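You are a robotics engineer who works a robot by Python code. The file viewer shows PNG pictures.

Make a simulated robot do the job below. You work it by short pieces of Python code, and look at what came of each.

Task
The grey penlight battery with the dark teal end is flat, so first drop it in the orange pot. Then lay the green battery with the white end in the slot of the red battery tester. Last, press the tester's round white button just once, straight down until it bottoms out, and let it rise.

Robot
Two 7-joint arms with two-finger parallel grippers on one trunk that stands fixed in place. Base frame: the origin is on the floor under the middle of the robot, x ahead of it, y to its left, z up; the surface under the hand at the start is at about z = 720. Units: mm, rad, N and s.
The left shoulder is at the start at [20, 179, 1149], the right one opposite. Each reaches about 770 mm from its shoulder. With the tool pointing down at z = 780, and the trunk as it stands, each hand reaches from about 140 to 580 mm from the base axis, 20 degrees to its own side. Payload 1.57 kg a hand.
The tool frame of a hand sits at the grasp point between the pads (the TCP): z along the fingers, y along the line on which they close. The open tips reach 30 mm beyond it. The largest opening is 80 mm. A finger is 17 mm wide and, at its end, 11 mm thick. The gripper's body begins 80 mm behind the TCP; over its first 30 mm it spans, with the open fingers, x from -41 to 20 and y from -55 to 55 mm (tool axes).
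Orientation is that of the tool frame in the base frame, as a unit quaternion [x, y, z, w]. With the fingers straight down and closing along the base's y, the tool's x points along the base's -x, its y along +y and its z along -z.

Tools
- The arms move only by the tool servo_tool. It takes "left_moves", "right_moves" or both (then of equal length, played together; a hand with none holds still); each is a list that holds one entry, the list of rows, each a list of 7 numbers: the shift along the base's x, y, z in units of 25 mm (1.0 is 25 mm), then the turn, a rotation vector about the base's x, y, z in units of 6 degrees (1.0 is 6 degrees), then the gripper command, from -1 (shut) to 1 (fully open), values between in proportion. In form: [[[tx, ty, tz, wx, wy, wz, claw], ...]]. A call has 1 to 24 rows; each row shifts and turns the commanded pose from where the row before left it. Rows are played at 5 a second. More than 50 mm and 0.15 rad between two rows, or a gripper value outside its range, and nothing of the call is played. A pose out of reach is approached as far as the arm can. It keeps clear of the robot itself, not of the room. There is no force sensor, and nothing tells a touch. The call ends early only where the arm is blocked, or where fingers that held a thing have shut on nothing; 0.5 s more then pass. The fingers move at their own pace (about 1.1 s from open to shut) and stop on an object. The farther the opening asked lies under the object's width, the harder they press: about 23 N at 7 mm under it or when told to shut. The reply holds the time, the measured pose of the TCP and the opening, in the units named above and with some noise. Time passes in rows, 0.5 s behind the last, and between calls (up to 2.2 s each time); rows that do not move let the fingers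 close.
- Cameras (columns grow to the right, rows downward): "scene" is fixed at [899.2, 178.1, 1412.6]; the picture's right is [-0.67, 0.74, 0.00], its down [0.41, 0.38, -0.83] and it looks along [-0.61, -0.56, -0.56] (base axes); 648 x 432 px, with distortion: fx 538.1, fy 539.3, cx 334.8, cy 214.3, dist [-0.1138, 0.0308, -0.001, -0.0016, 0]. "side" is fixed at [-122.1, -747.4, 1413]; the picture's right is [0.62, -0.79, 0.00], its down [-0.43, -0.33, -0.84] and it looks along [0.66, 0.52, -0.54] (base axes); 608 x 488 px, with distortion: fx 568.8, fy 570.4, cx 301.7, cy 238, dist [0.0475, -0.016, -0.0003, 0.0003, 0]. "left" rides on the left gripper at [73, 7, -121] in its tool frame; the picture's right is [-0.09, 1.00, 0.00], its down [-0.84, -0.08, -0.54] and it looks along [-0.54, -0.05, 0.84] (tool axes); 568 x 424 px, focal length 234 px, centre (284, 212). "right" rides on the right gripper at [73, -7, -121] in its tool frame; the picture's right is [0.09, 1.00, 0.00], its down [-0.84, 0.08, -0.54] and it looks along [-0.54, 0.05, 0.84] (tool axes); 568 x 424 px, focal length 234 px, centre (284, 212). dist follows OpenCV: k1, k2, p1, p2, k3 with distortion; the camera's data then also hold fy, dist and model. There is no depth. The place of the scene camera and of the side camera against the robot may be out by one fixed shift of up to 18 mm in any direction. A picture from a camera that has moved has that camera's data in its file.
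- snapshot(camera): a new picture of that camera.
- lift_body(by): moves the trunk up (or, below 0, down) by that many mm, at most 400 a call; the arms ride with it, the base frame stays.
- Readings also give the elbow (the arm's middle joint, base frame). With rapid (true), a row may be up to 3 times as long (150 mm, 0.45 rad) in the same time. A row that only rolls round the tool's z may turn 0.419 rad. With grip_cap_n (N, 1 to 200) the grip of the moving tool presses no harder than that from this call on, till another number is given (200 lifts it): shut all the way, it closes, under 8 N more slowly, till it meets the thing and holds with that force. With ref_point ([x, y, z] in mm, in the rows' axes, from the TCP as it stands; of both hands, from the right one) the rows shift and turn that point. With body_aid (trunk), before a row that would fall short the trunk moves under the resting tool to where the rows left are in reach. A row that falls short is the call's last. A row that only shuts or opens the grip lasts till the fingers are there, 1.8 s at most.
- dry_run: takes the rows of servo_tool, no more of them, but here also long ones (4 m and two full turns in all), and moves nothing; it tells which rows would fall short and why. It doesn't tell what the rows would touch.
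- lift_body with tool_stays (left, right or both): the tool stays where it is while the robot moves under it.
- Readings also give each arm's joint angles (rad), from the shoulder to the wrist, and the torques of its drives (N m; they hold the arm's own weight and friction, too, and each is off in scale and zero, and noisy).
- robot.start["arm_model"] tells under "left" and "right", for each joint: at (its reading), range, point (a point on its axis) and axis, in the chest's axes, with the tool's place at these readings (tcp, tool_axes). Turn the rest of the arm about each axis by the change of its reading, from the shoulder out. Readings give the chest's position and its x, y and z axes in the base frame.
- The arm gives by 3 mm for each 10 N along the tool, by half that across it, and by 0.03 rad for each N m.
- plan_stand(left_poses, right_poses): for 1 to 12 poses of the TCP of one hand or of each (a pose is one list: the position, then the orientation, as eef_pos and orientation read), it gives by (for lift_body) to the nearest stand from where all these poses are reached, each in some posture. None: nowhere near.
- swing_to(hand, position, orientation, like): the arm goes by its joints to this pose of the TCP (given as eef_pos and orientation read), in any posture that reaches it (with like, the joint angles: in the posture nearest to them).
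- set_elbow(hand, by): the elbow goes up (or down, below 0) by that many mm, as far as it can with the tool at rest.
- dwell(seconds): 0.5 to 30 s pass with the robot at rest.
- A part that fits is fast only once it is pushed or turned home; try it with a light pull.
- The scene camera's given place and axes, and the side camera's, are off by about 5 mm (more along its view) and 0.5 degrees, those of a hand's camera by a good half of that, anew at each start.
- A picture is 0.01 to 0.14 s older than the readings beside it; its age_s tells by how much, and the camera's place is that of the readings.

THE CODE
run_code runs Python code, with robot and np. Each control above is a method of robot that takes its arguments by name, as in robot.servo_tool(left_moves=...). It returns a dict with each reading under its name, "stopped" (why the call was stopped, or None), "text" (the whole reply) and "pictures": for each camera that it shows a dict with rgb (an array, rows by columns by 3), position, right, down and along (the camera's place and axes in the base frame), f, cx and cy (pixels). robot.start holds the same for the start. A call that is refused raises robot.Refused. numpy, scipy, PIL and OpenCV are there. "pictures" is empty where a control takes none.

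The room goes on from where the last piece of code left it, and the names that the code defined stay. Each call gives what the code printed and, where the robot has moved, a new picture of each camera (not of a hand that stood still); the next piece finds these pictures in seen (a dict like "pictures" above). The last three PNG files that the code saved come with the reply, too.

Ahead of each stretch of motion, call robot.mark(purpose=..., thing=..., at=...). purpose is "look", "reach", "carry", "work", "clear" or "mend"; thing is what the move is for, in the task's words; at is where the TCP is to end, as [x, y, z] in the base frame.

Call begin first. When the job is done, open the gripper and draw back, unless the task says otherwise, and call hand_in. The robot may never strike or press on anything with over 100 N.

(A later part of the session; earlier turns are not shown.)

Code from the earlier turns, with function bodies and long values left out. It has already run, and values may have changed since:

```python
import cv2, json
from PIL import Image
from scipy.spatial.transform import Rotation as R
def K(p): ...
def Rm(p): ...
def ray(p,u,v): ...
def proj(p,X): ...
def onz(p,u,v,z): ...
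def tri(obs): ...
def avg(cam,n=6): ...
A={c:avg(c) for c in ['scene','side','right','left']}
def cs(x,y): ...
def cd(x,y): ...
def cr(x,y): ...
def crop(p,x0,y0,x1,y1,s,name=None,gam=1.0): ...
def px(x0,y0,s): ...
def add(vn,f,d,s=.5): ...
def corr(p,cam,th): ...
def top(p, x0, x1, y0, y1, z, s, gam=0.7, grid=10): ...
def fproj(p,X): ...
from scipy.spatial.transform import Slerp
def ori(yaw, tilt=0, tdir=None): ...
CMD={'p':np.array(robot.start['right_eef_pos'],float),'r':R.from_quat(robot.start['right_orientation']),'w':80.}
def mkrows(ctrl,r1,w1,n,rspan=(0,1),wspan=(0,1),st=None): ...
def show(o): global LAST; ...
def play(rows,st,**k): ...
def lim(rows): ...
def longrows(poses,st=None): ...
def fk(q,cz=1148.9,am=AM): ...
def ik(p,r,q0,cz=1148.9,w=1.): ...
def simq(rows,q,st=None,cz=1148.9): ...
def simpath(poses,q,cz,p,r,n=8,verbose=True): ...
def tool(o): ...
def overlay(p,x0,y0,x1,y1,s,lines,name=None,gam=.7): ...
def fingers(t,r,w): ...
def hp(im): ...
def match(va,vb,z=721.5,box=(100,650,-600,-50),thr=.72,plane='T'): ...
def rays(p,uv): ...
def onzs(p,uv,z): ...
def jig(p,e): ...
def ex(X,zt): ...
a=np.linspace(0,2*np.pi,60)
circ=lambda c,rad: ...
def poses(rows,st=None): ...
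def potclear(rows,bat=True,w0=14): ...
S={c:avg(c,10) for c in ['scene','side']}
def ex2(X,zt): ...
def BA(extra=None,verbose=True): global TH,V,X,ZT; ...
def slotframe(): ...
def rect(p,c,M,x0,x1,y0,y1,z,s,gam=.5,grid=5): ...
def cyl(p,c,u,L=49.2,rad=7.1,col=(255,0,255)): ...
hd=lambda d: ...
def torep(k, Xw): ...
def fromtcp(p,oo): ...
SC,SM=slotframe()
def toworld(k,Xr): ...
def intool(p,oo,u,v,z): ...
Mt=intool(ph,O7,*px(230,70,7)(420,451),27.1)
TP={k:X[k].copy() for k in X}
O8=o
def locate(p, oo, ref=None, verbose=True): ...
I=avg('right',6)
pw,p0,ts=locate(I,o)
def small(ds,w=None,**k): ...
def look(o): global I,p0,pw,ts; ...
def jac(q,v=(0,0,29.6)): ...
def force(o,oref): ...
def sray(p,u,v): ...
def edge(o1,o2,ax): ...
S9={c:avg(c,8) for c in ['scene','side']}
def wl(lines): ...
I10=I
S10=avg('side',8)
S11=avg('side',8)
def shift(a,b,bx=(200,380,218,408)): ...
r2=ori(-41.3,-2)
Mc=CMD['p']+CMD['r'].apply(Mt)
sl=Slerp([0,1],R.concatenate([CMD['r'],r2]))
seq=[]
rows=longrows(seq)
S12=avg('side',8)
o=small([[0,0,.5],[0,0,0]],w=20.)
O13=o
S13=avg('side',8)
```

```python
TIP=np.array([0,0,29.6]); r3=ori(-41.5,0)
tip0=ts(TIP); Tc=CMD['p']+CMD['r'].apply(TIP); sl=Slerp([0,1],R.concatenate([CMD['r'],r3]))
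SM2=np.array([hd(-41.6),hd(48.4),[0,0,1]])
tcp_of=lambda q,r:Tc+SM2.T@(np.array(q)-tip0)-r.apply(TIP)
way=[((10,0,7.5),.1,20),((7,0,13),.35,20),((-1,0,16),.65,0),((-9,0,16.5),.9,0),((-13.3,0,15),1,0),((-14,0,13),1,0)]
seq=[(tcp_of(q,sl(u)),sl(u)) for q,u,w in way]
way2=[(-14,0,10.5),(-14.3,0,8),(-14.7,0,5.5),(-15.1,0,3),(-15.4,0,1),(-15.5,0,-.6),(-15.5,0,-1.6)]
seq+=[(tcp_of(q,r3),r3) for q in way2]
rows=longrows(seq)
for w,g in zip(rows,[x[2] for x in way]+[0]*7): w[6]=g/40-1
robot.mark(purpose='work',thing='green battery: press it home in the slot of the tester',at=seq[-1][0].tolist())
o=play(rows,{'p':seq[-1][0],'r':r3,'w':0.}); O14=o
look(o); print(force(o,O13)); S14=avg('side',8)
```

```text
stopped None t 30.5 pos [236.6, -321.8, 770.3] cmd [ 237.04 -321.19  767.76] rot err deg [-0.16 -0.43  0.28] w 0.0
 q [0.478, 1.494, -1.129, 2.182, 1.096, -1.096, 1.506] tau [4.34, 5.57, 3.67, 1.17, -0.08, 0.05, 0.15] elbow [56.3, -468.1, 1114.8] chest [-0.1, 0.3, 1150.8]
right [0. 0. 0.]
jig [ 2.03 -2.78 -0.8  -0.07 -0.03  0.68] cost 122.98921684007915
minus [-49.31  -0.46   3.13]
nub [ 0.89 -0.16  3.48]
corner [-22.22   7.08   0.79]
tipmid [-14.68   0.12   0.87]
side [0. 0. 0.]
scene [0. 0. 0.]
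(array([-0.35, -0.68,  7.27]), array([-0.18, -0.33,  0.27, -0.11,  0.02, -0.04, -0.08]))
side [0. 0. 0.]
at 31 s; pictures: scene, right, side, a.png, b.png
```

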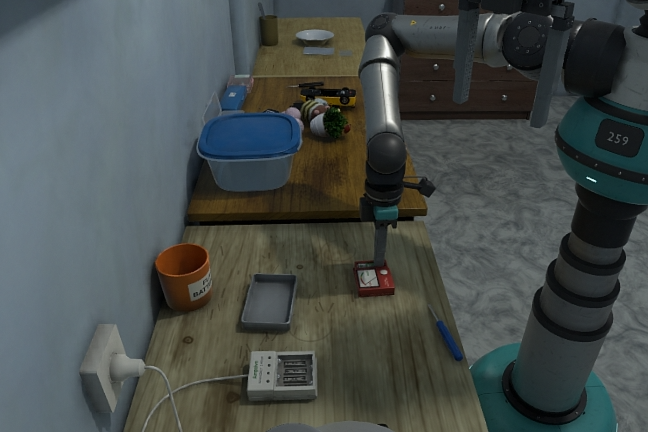

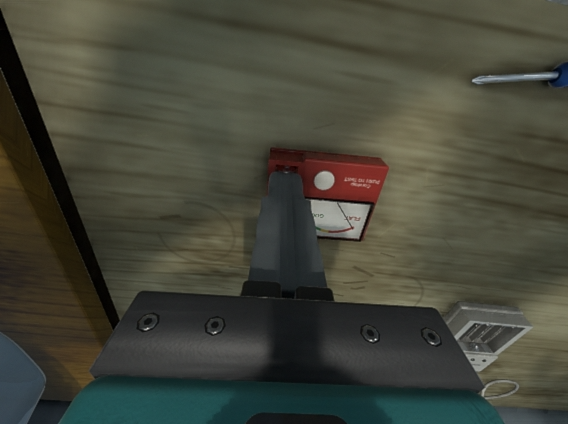

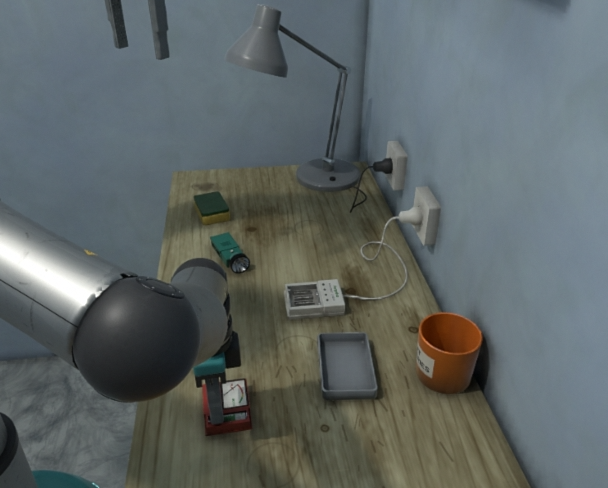

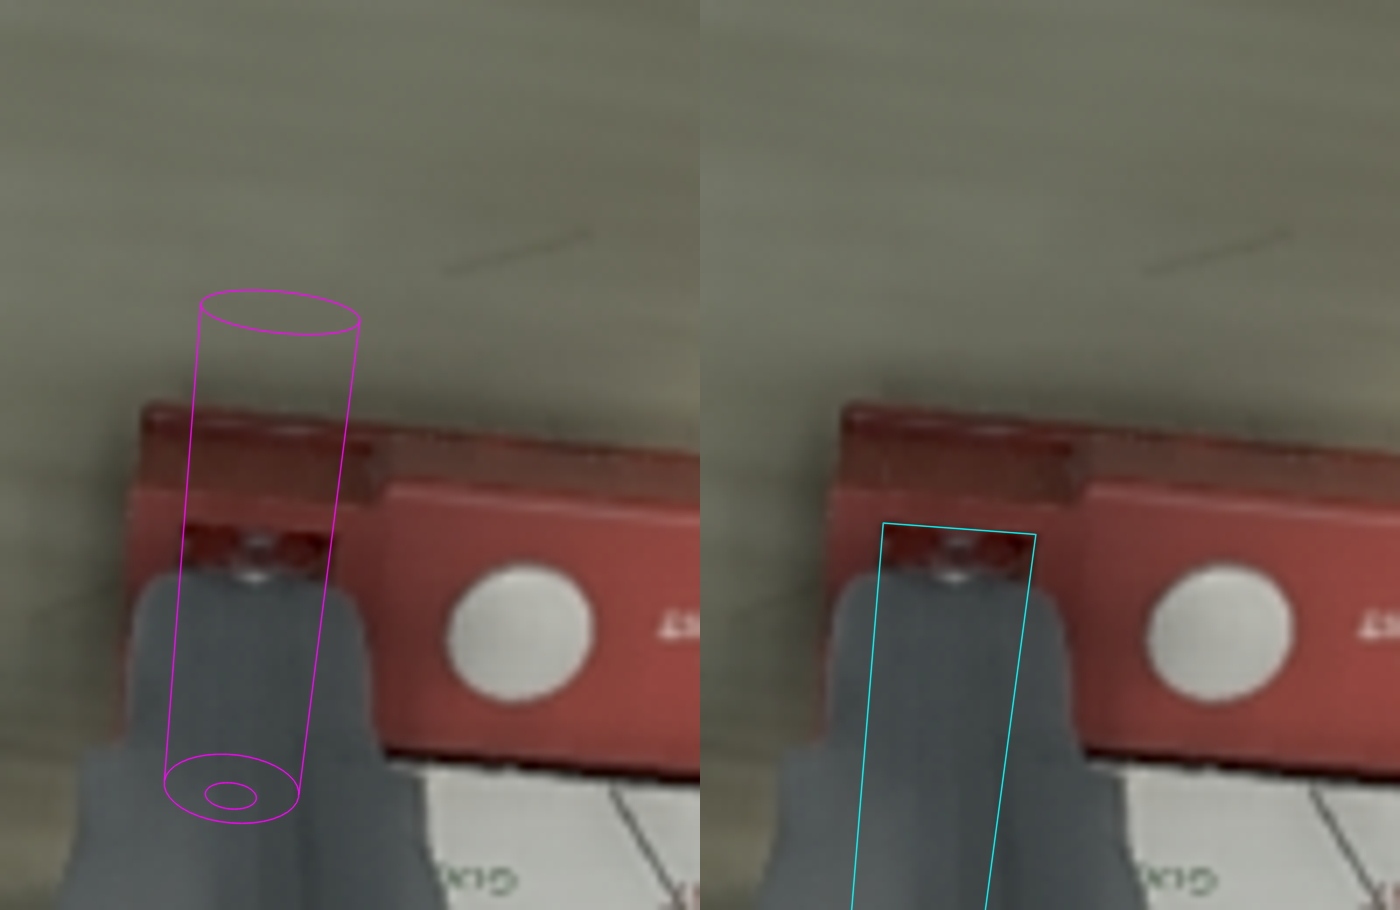

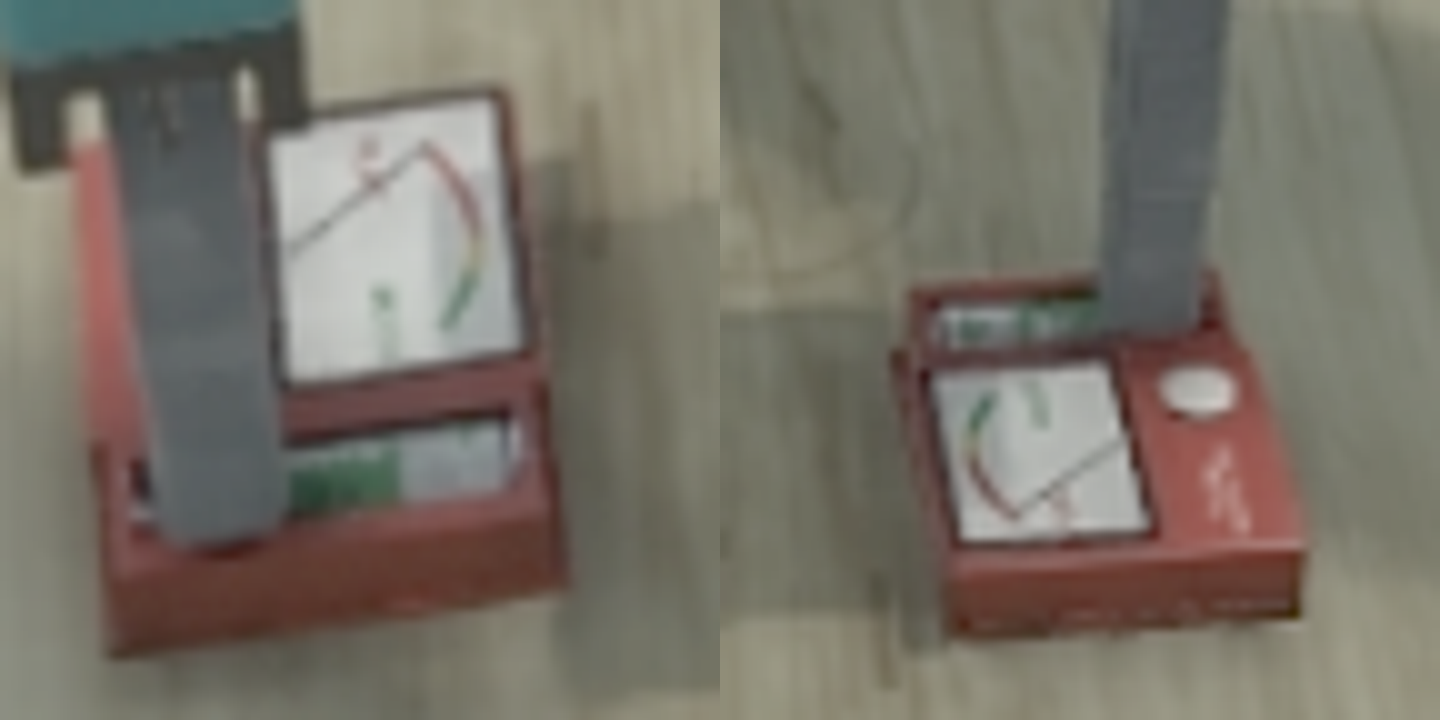

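```python
BTN=SM@(TP['button']-SC); print(BTN)
# the commanded tip stands at about (-15.2,0.2,-1.6) in the slot's frame
tip0=np.array([-15.2,.25,-1.6]); Tc=CMD['p']+CMD['r'].apply(TIP)
hb=tcp_of([BTN[0],BTN[1],11],r3)
rows,st=mkrows([tcp_of([-15.2,.25,19],r3),tcp_of([BTN[0],BTN[1]-4,21],r3),hb],r3,0,7)
robot.mark(purpose='reach',thing="tester's round white button",at=tcp_of([BTN[0],BTN[1],3],r3).tolist())
o=play(rows,st); O15=o
I=avg('right',6); pw,p0,ts=locate(I,o); print(ts(TIP))
ring=lambda c,rad:(SC+(np.array(c)+rad*np.c_[np.cos(a),np.sin(a),0*a])@SM,(0,255,255))
a=np.linspace(0,2*np.pi,60)
overlay(pw,205,130,365,250,8,[([TP[k] for k in ['s1','s2','s3','s4','s1']],(0,255,255)),ring(BTN,7.5),([TP[k] for k in ['dial1','dial2','dial3','dial4','dial1']],(0,255,255))]+cyl(pw,SC+np.array([2,0,-5.9])@SM,SM[0]),'a.png')
crop(I,205,130,365,250,8,'c.png',.6)
S15={c:avg(c) for c in ['side','scene']}
Image.fromarray(np.hstack([np.array(crop(S15['side'],195,370,267,442,10,None,.55)),np.array(crop(S15['scene'],336,233,408,305,10,None,.55))])).save('b.png')
```

```text
[-19.8   26.87   1.91]
stopped None t 32.3 pos [251.0, -298.8, 780.2] cmd [ 251.27 -298.23  780.36] rot err deg [-0.12 -0.32  0.39] w 0.0
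 q [0.518, 1.422, -1.093, 2.204, 1.1, -1.206, 1.555] tau [5.31, 6.07, 4.44, 2.32, -0.06, -0.02, 0.18] elbow [64.4, -462.9, 1099.1] chest [0.1, 0.1, 1150.7]
right [0. 0. 0.]
jig [ 1.41 -2.85 -0.53 -0.08 -0.02  0.72] cost 511.263970415539
[-19.41  26.4   11.02]
side [0. 0. 0.]
scene [0. 0. 0.]
at 32 s; pictures: scene, right, side, a.png, c.png, b.png
```

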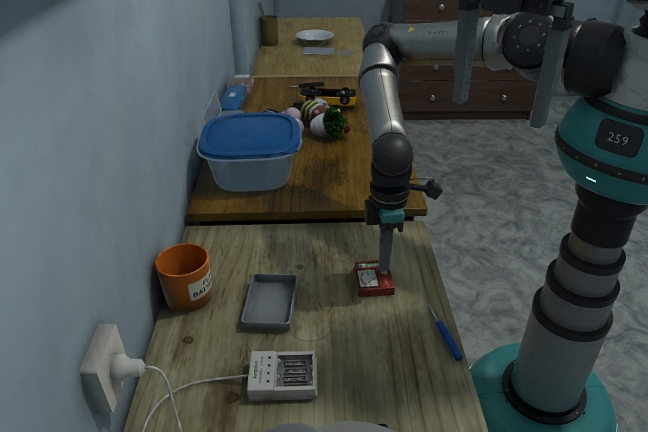

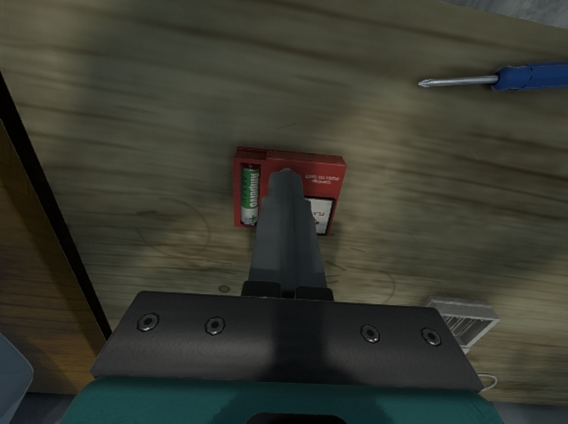

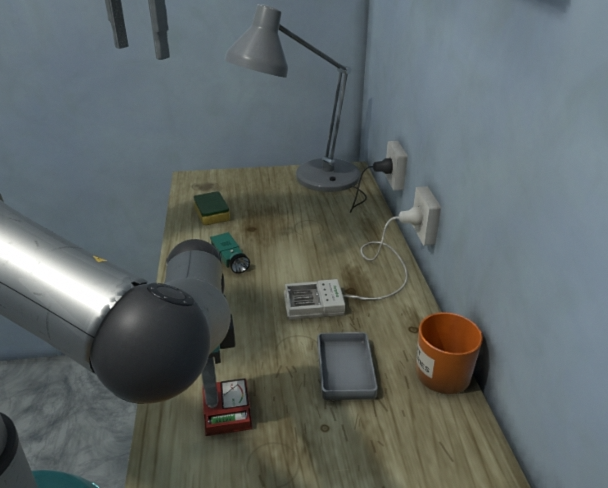

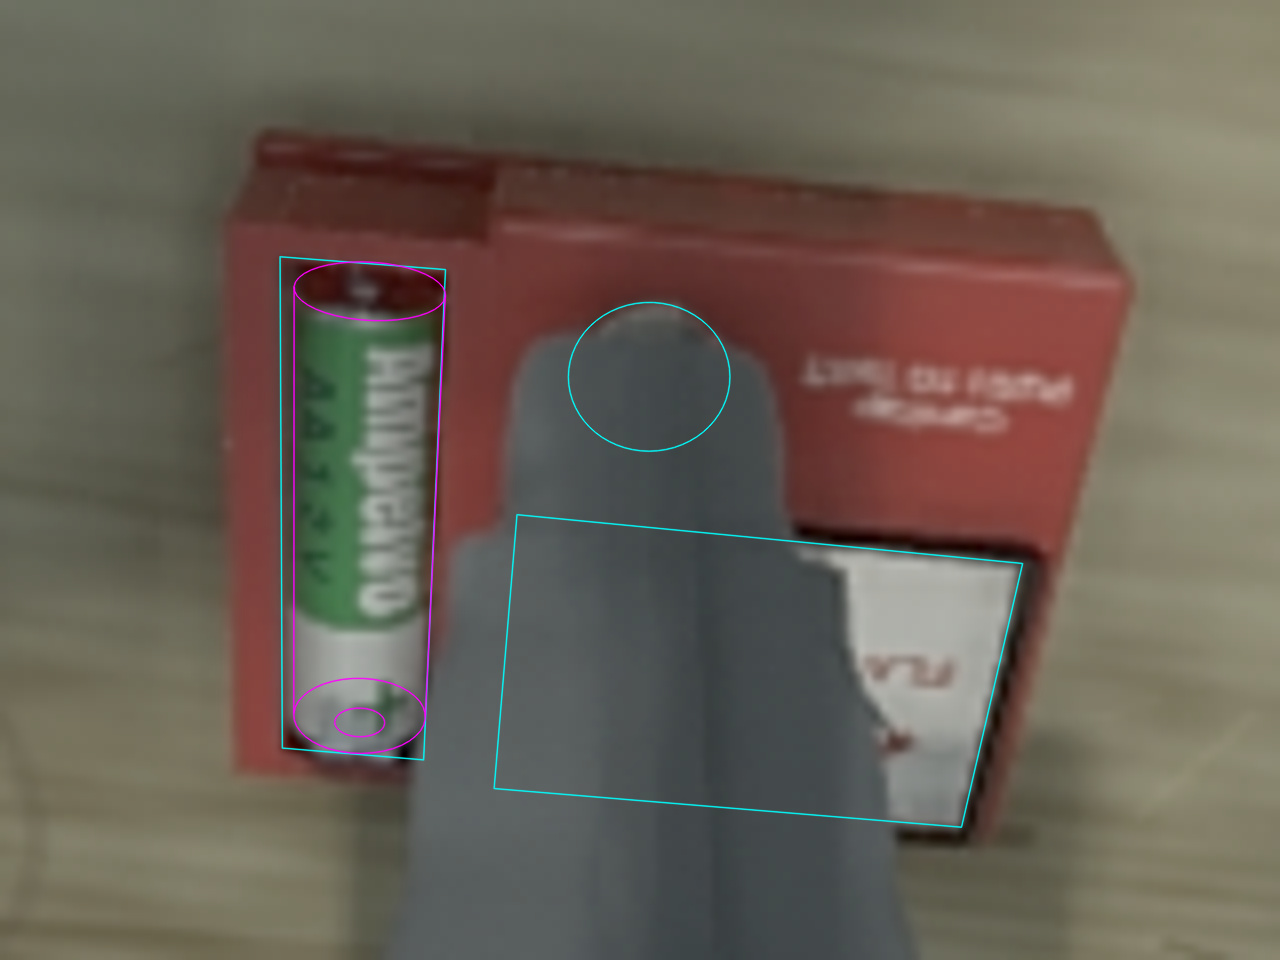

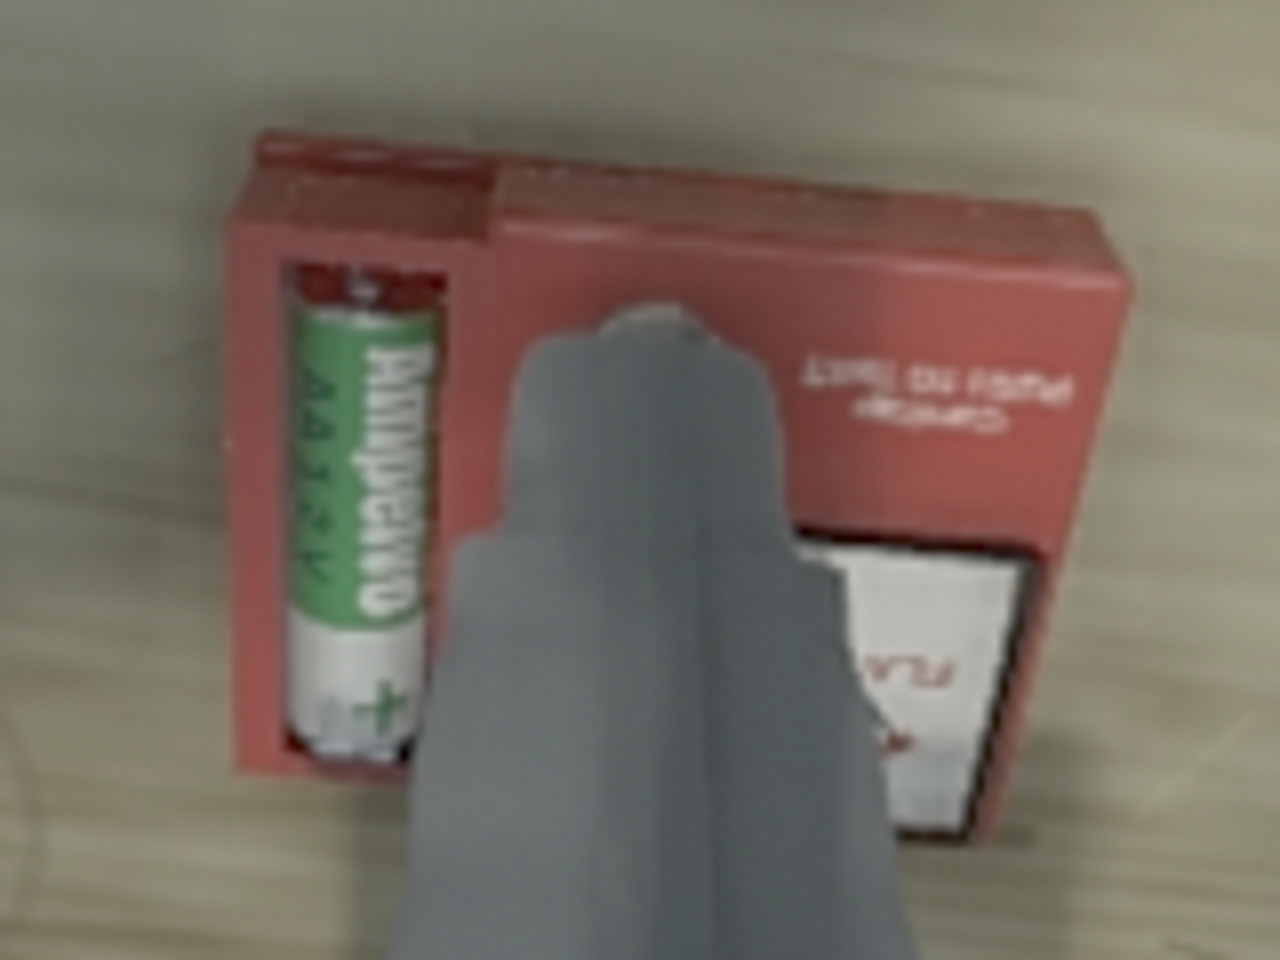

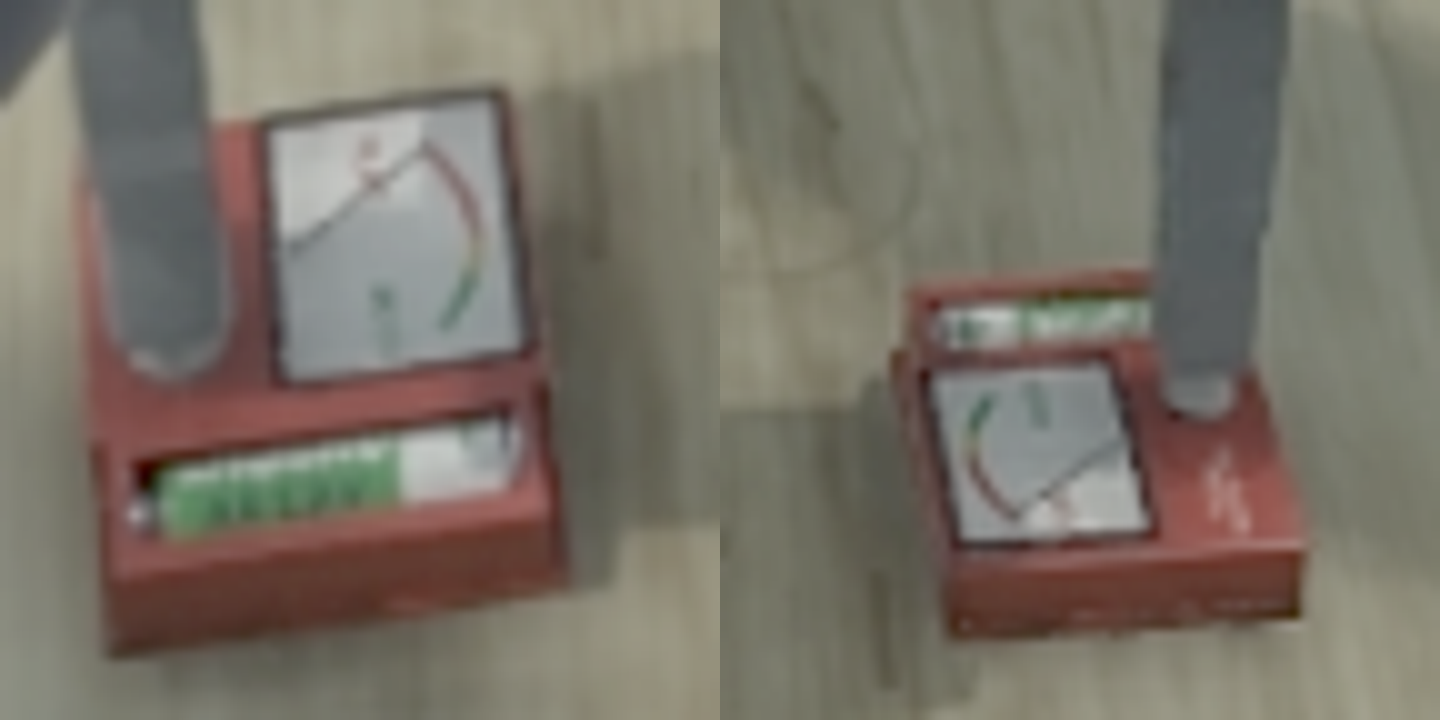

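```python
robot.mark(purpose='work',thing="tester's round white button",at=(CMD['p']+[0,0,-11]).tolist())
o=small([[0,0,-z] for z in (2,3.3,3,2.2,1.6,1.2,.7)]); O16=o
I15=I; I=avg('right',6); pw,p0,ts=locate(I,o); print(ts(TIP),force(o,O15))
overlay(pw,205,130,365,250,8,[([TP[k] for k in ['s1','s2','s3','s4','s1']],(0,255,255)),([TP[k] for k in ['dial1','dial2','dial3','dial4','dial1']],(0,255,255))],'a.png')
S16={c:avg(c) for c in ['side','scene']}
Image.fromarray(np.hstack([np.array(crop(S16['side'],195,370,267,442,10,None,.55)),np.array(crop(S16['scene'],336,233,408,305,10,None,.55))])).save('b.png')
```

```text
stopped None t 33.8 pos [251.2, -298.2, 770.9] cmd [ 251.27 -298.23  766.36] rot err deg [-0.06 -0.47  0.39] w 0.0
 q [0.503, 1.401, -1.103, 2.18, 1.073, -1.189, 1.553] tau [4.06, 4.74, 3.04, 0.58, -0.29, 0.38, 0.26] elbow [67.4, -463.0, 1094.0] chest [-0.4, 0.5, 1150.9]
right [0. 0. 0.]
jig [ 0.64 -2.8  -1.08 -0.12 -0.03  0.75] cost 539.1834938479573
[-20.33  26.6    1.12] (array([-1.58, -1.63, 10.61]), array([ 0.28, -0.  ,  0.05, -0.43,  0.1 ,  0.01,  0.08]))
side [0. 0. 0.]
scene [0. 0. 0.]
at 34 s; pictures: scene, right, side, a.png, b.png
```

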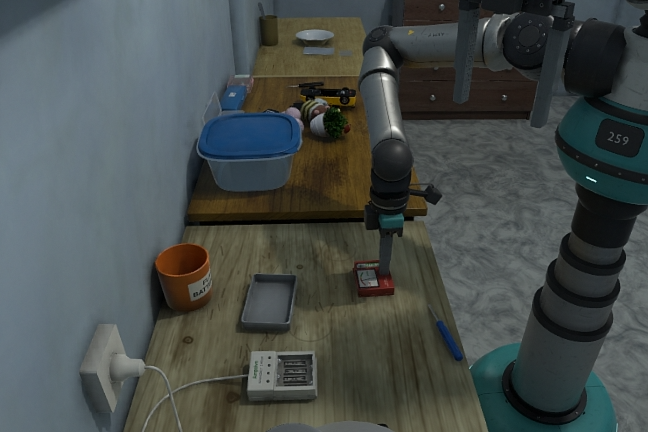

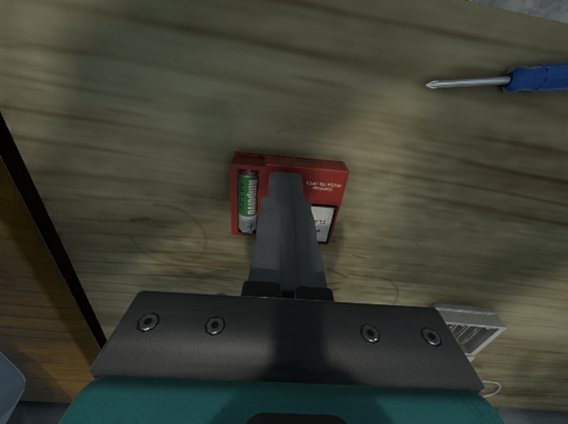

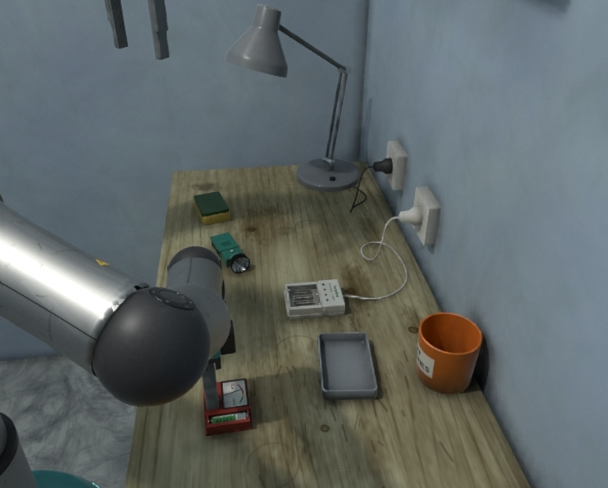

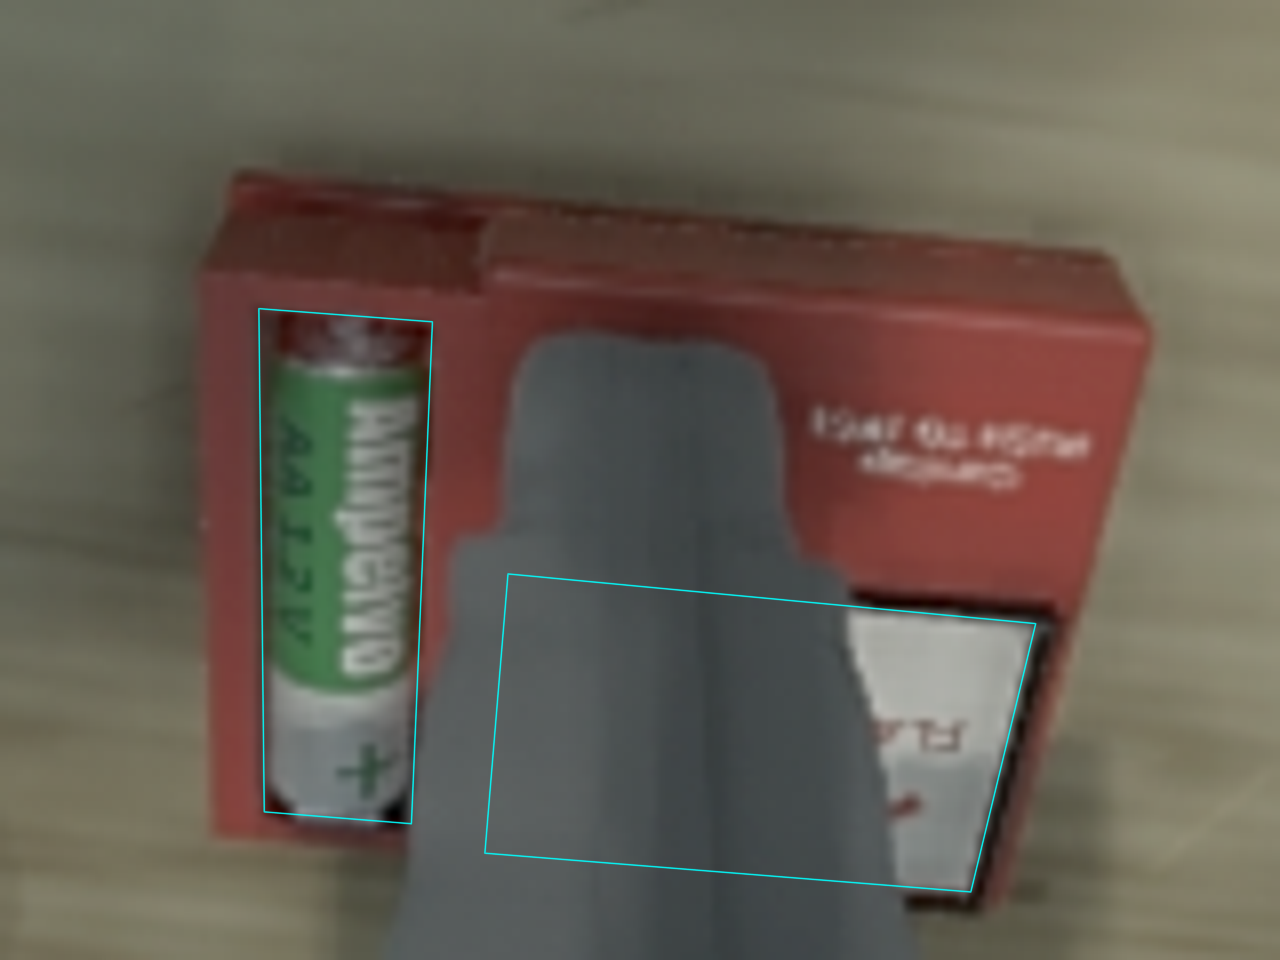

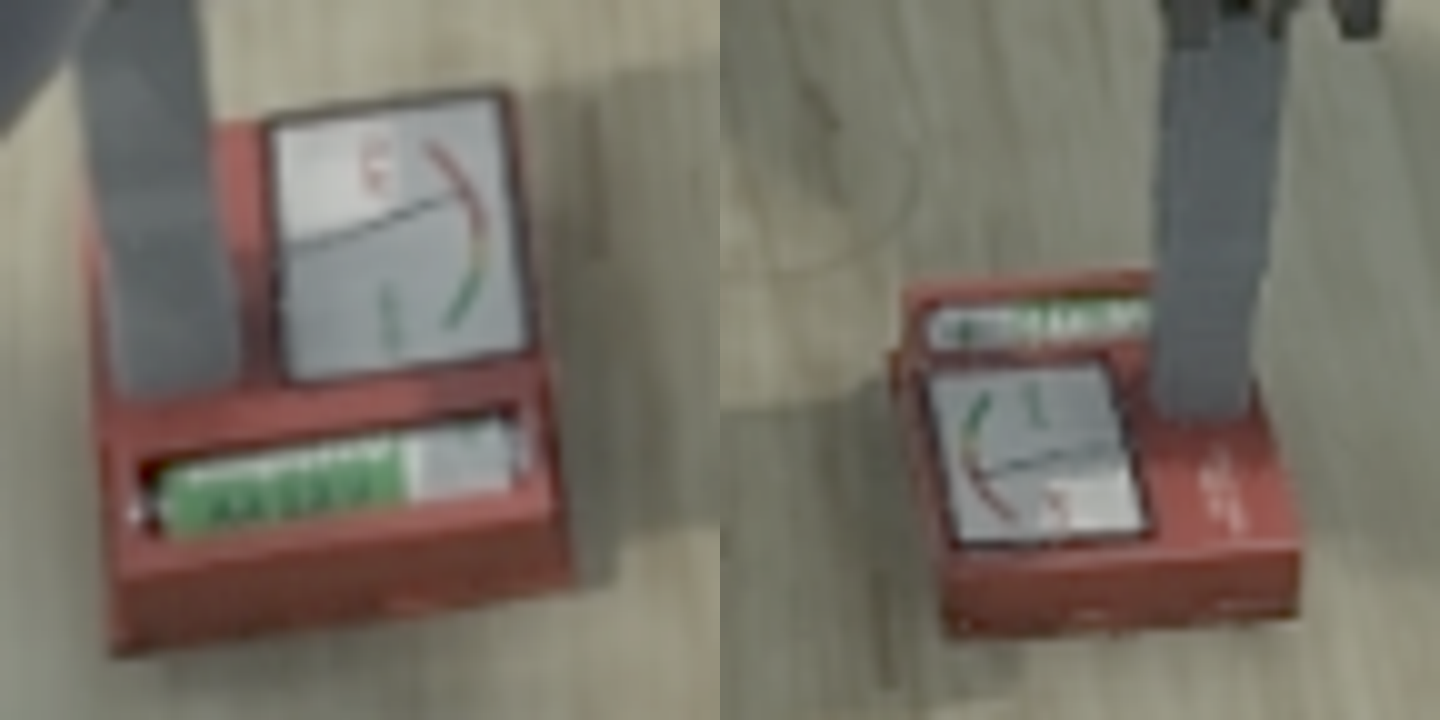

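```python
I16=I; pw16=pw
o=small([[0,0,-.9],[0,0,-.6]]); O17=o
I=avg('right',6); pw,p0,ts=locate(I,o); print(ts(TIP),force(o,O15))
print('tester shift in hand picture px',shift(I16,I,(305,155,352,200))/1.52,shift(I16,I,(225,148,262,200))/1.52)
S17={c:avg(c) for c in ['side','scene']}
print('hand shift side mm',shift(S16['side'],S17['side'],(204,398,220,414)))
Image.fromarray(np.hstack([np.array(crop(S17['side'],195,370,267,442,10,None,.55)),np.array(crop(S17['scene'],336,233,408,305,10,None,.55))])).save('b.png')
```

```text
stopped None t 34.3 pos [251.3, -298.1, 770.8] cmd [ 251.27 -298.23  764.86] rot err deg [-0.12 -0.32  0.39] w 0.0
 q [0.503, 1.4, -1.103, 2.178, 1.073, -1.19, 1.553] tau [3.26, 4.76, 2.66, 0.51, -0.36, 0.42, 0.2] elbow [65.6, -463.7, 1087.2] chest [0.0, 0.4, 1149.8]
right [0. 0. 0.]
jig [ 0.55 -2.83 -0.94 -0.11 -0.03  0.73] cost 544.2722234637931
[-20.39  26.58   1.17] (array([-1.74, -1.68, 12.82]), array([-0.07,  0.23,  0.09, -0.22,  0.06,  0.04,  0.02]))
tester shift in hand picture px [-0.01  0.06] [-0.01 -0.  ]
side [0. 0. 0.]
scene [0. 0. 0.]
hand shift side mm [0.12 0.09]
at 34 s; pictures: scene, side, b.png
```

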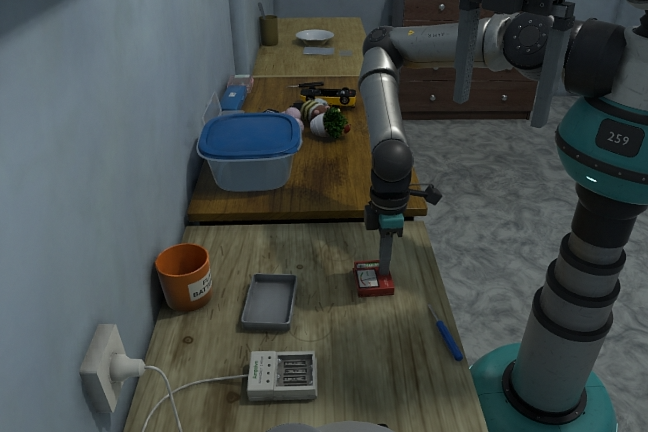

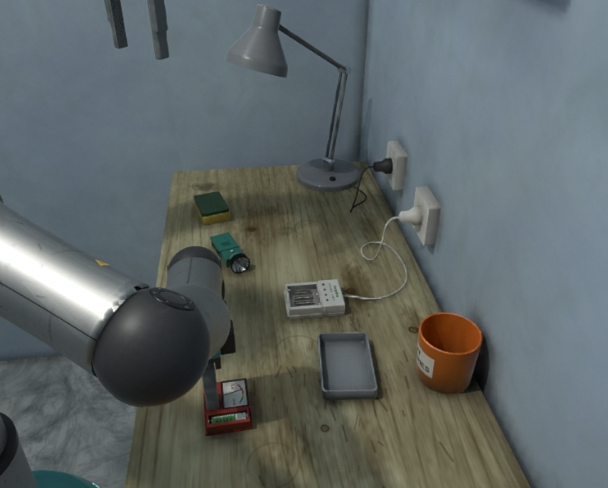

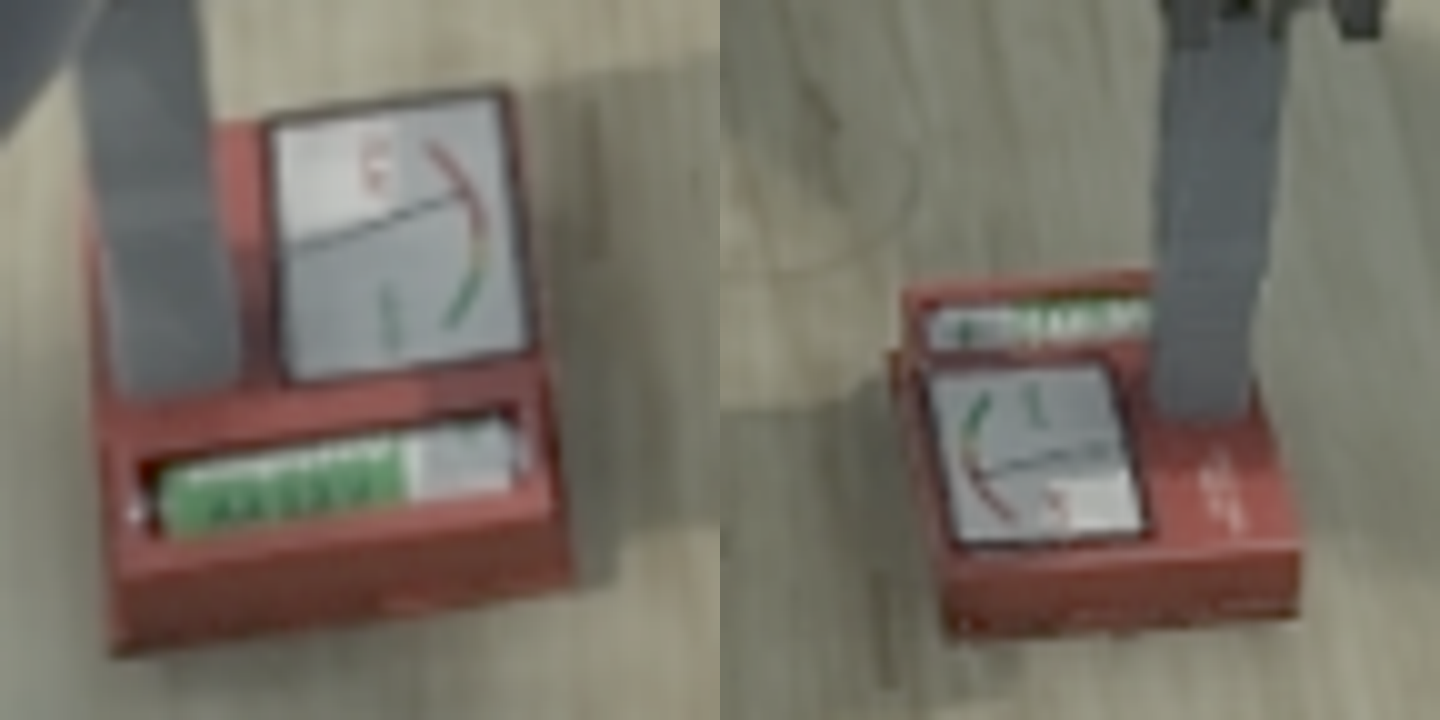

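```python
end=CMD['p']+[0,0,125]
rows,st=mkrows([end],r3,80,11,wspan=(.36,.82))
d=robot.dry_run(right_moves=[rows])['text']; print(d)
robot.mark(purpose='clear',thing="tester's round white button",at=end.tolist())
o=play(rows,st)
Z={c:avg(c) for c in ['side','scene','right','left']}
Image.fromarray(np.hstack([np.array(crop(Z['side'],195,370,267,442,8,None,.55)),np.array(crop(Z['scene'],336,243,408,315,8,None,.55)),np.array(crop(S['scene'],336,243,408,315,8,None,.55))])).save('b.png')
crop(Z['right'],240,90,350,200,8,'a.png',.6)
Image.fromarray(np.hstack([np.array(crop(p,65,145,145,215,8,None,.5)) for p in (A['left'],Z['left'])])).save('c.png')
```

```text
every row is in reach
stopped None t 36.8 pos [251.2, -298.4, 891.1] cmd [ 251.27 -298.23  889.86] rot err deg [ 0.03 -0.26  0.39] w 79.3
 q [0.684, 1.578, -0.899, 2.372, 1.417, -1.415, 1.527] tau [5.72, 5.8, 4.9, 1.05, 0.02, -0.11, 0.17] elbow [49.4, -472.4, 1146.1] chest [-0.8, 0.5, 1151.3]
side [0. 0. 0.]
scene [0. 0. 0.]
right [0. 0. 0.]
left [0. 0. 0.]
at 37 s; pictures: scene, right, side, b.png, a.png, c.png
```

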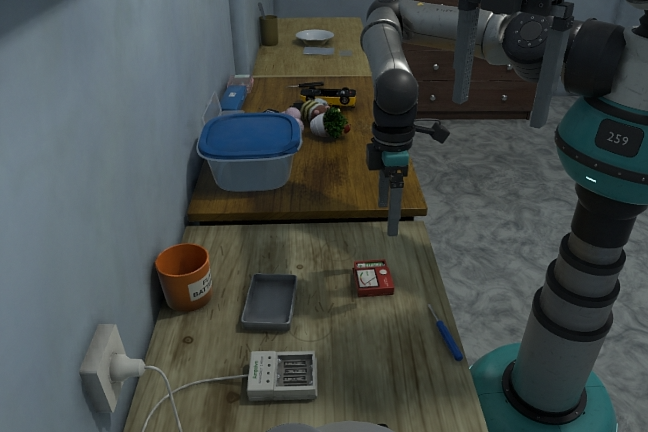

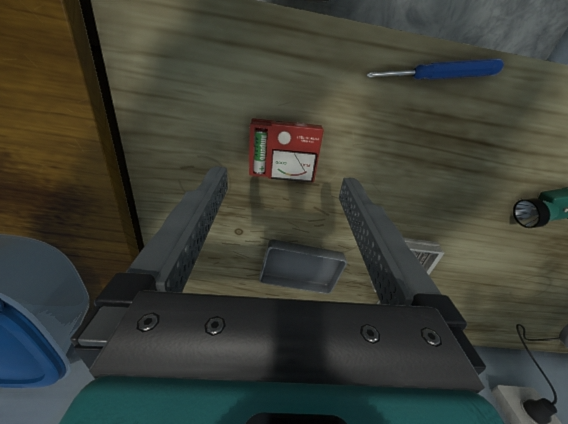

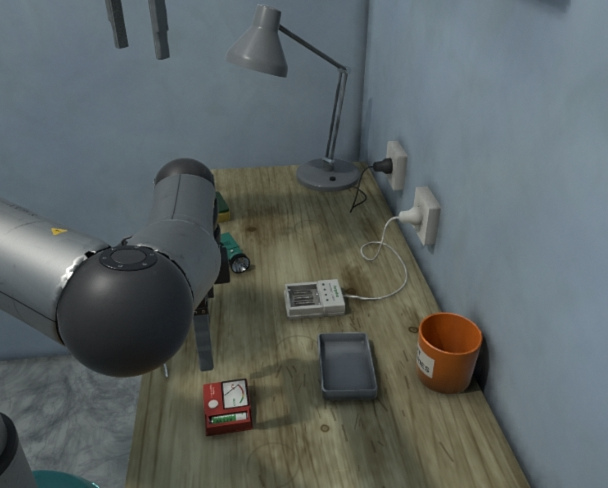

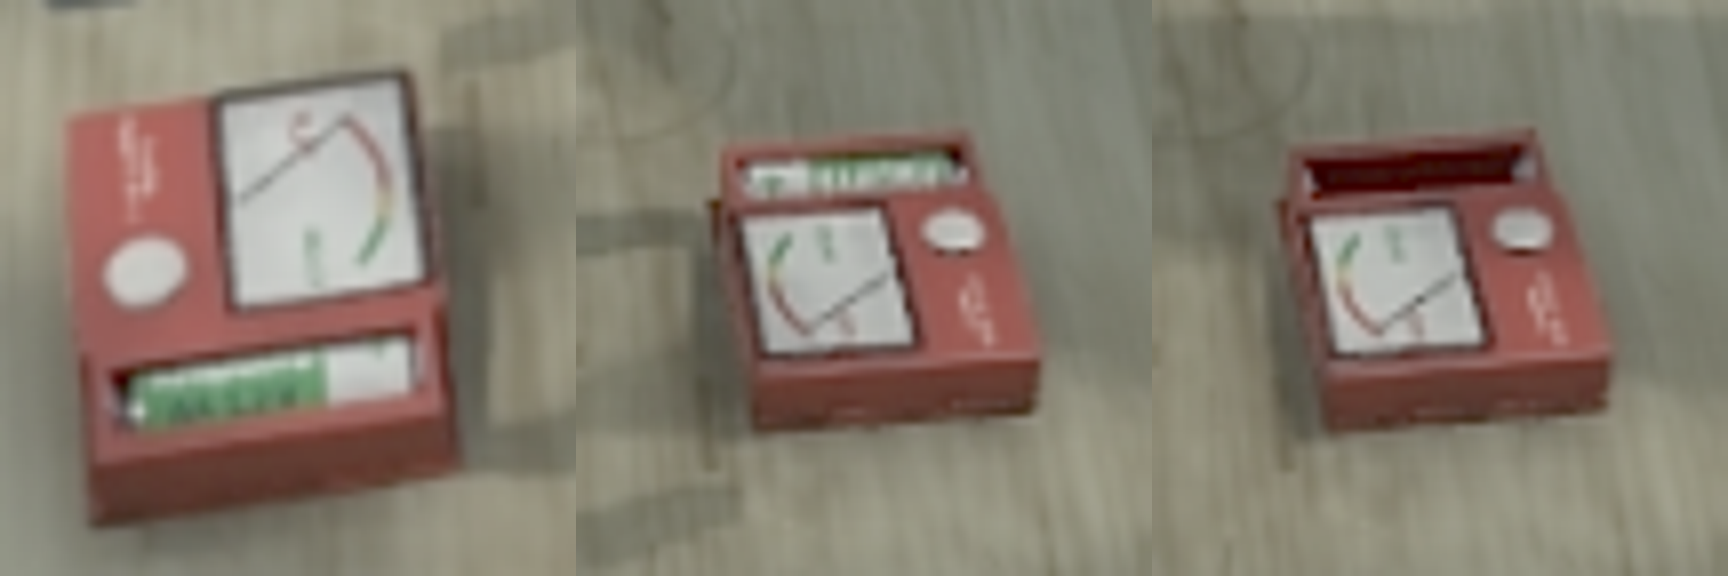

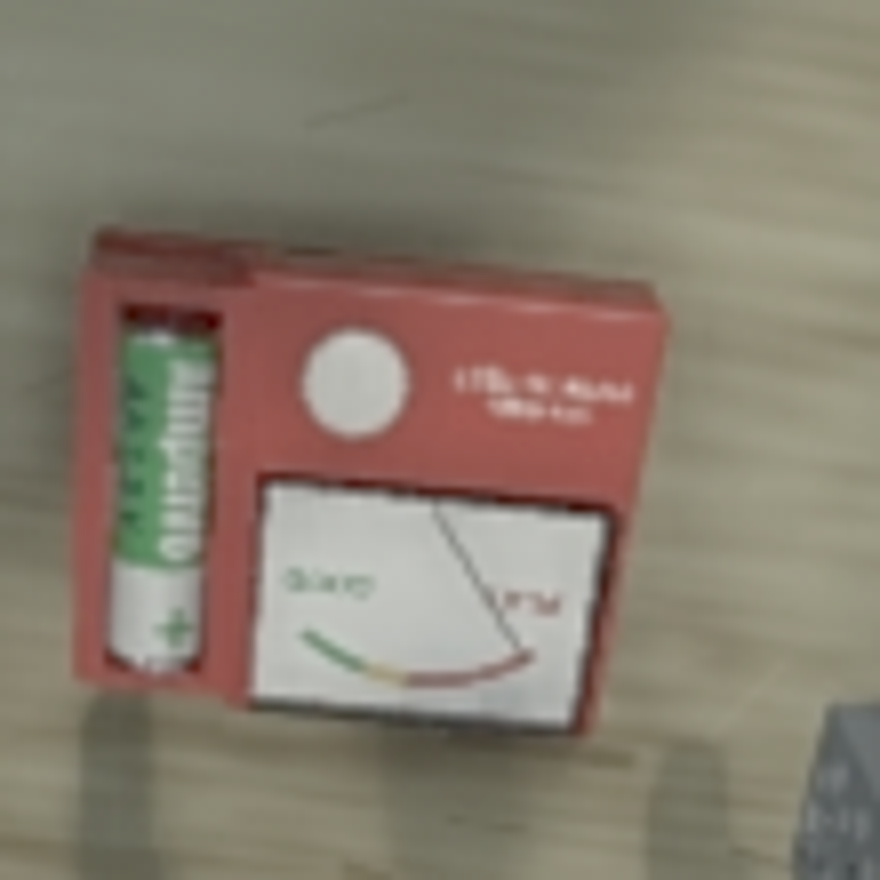

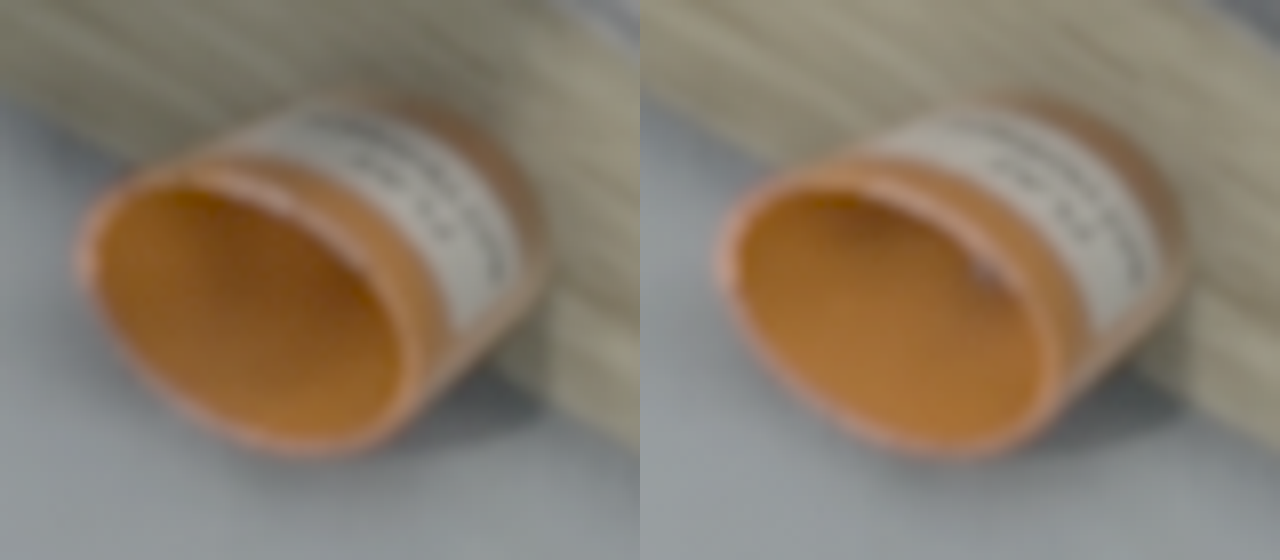

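Request:
hand_in()

```text
Handed in.
```

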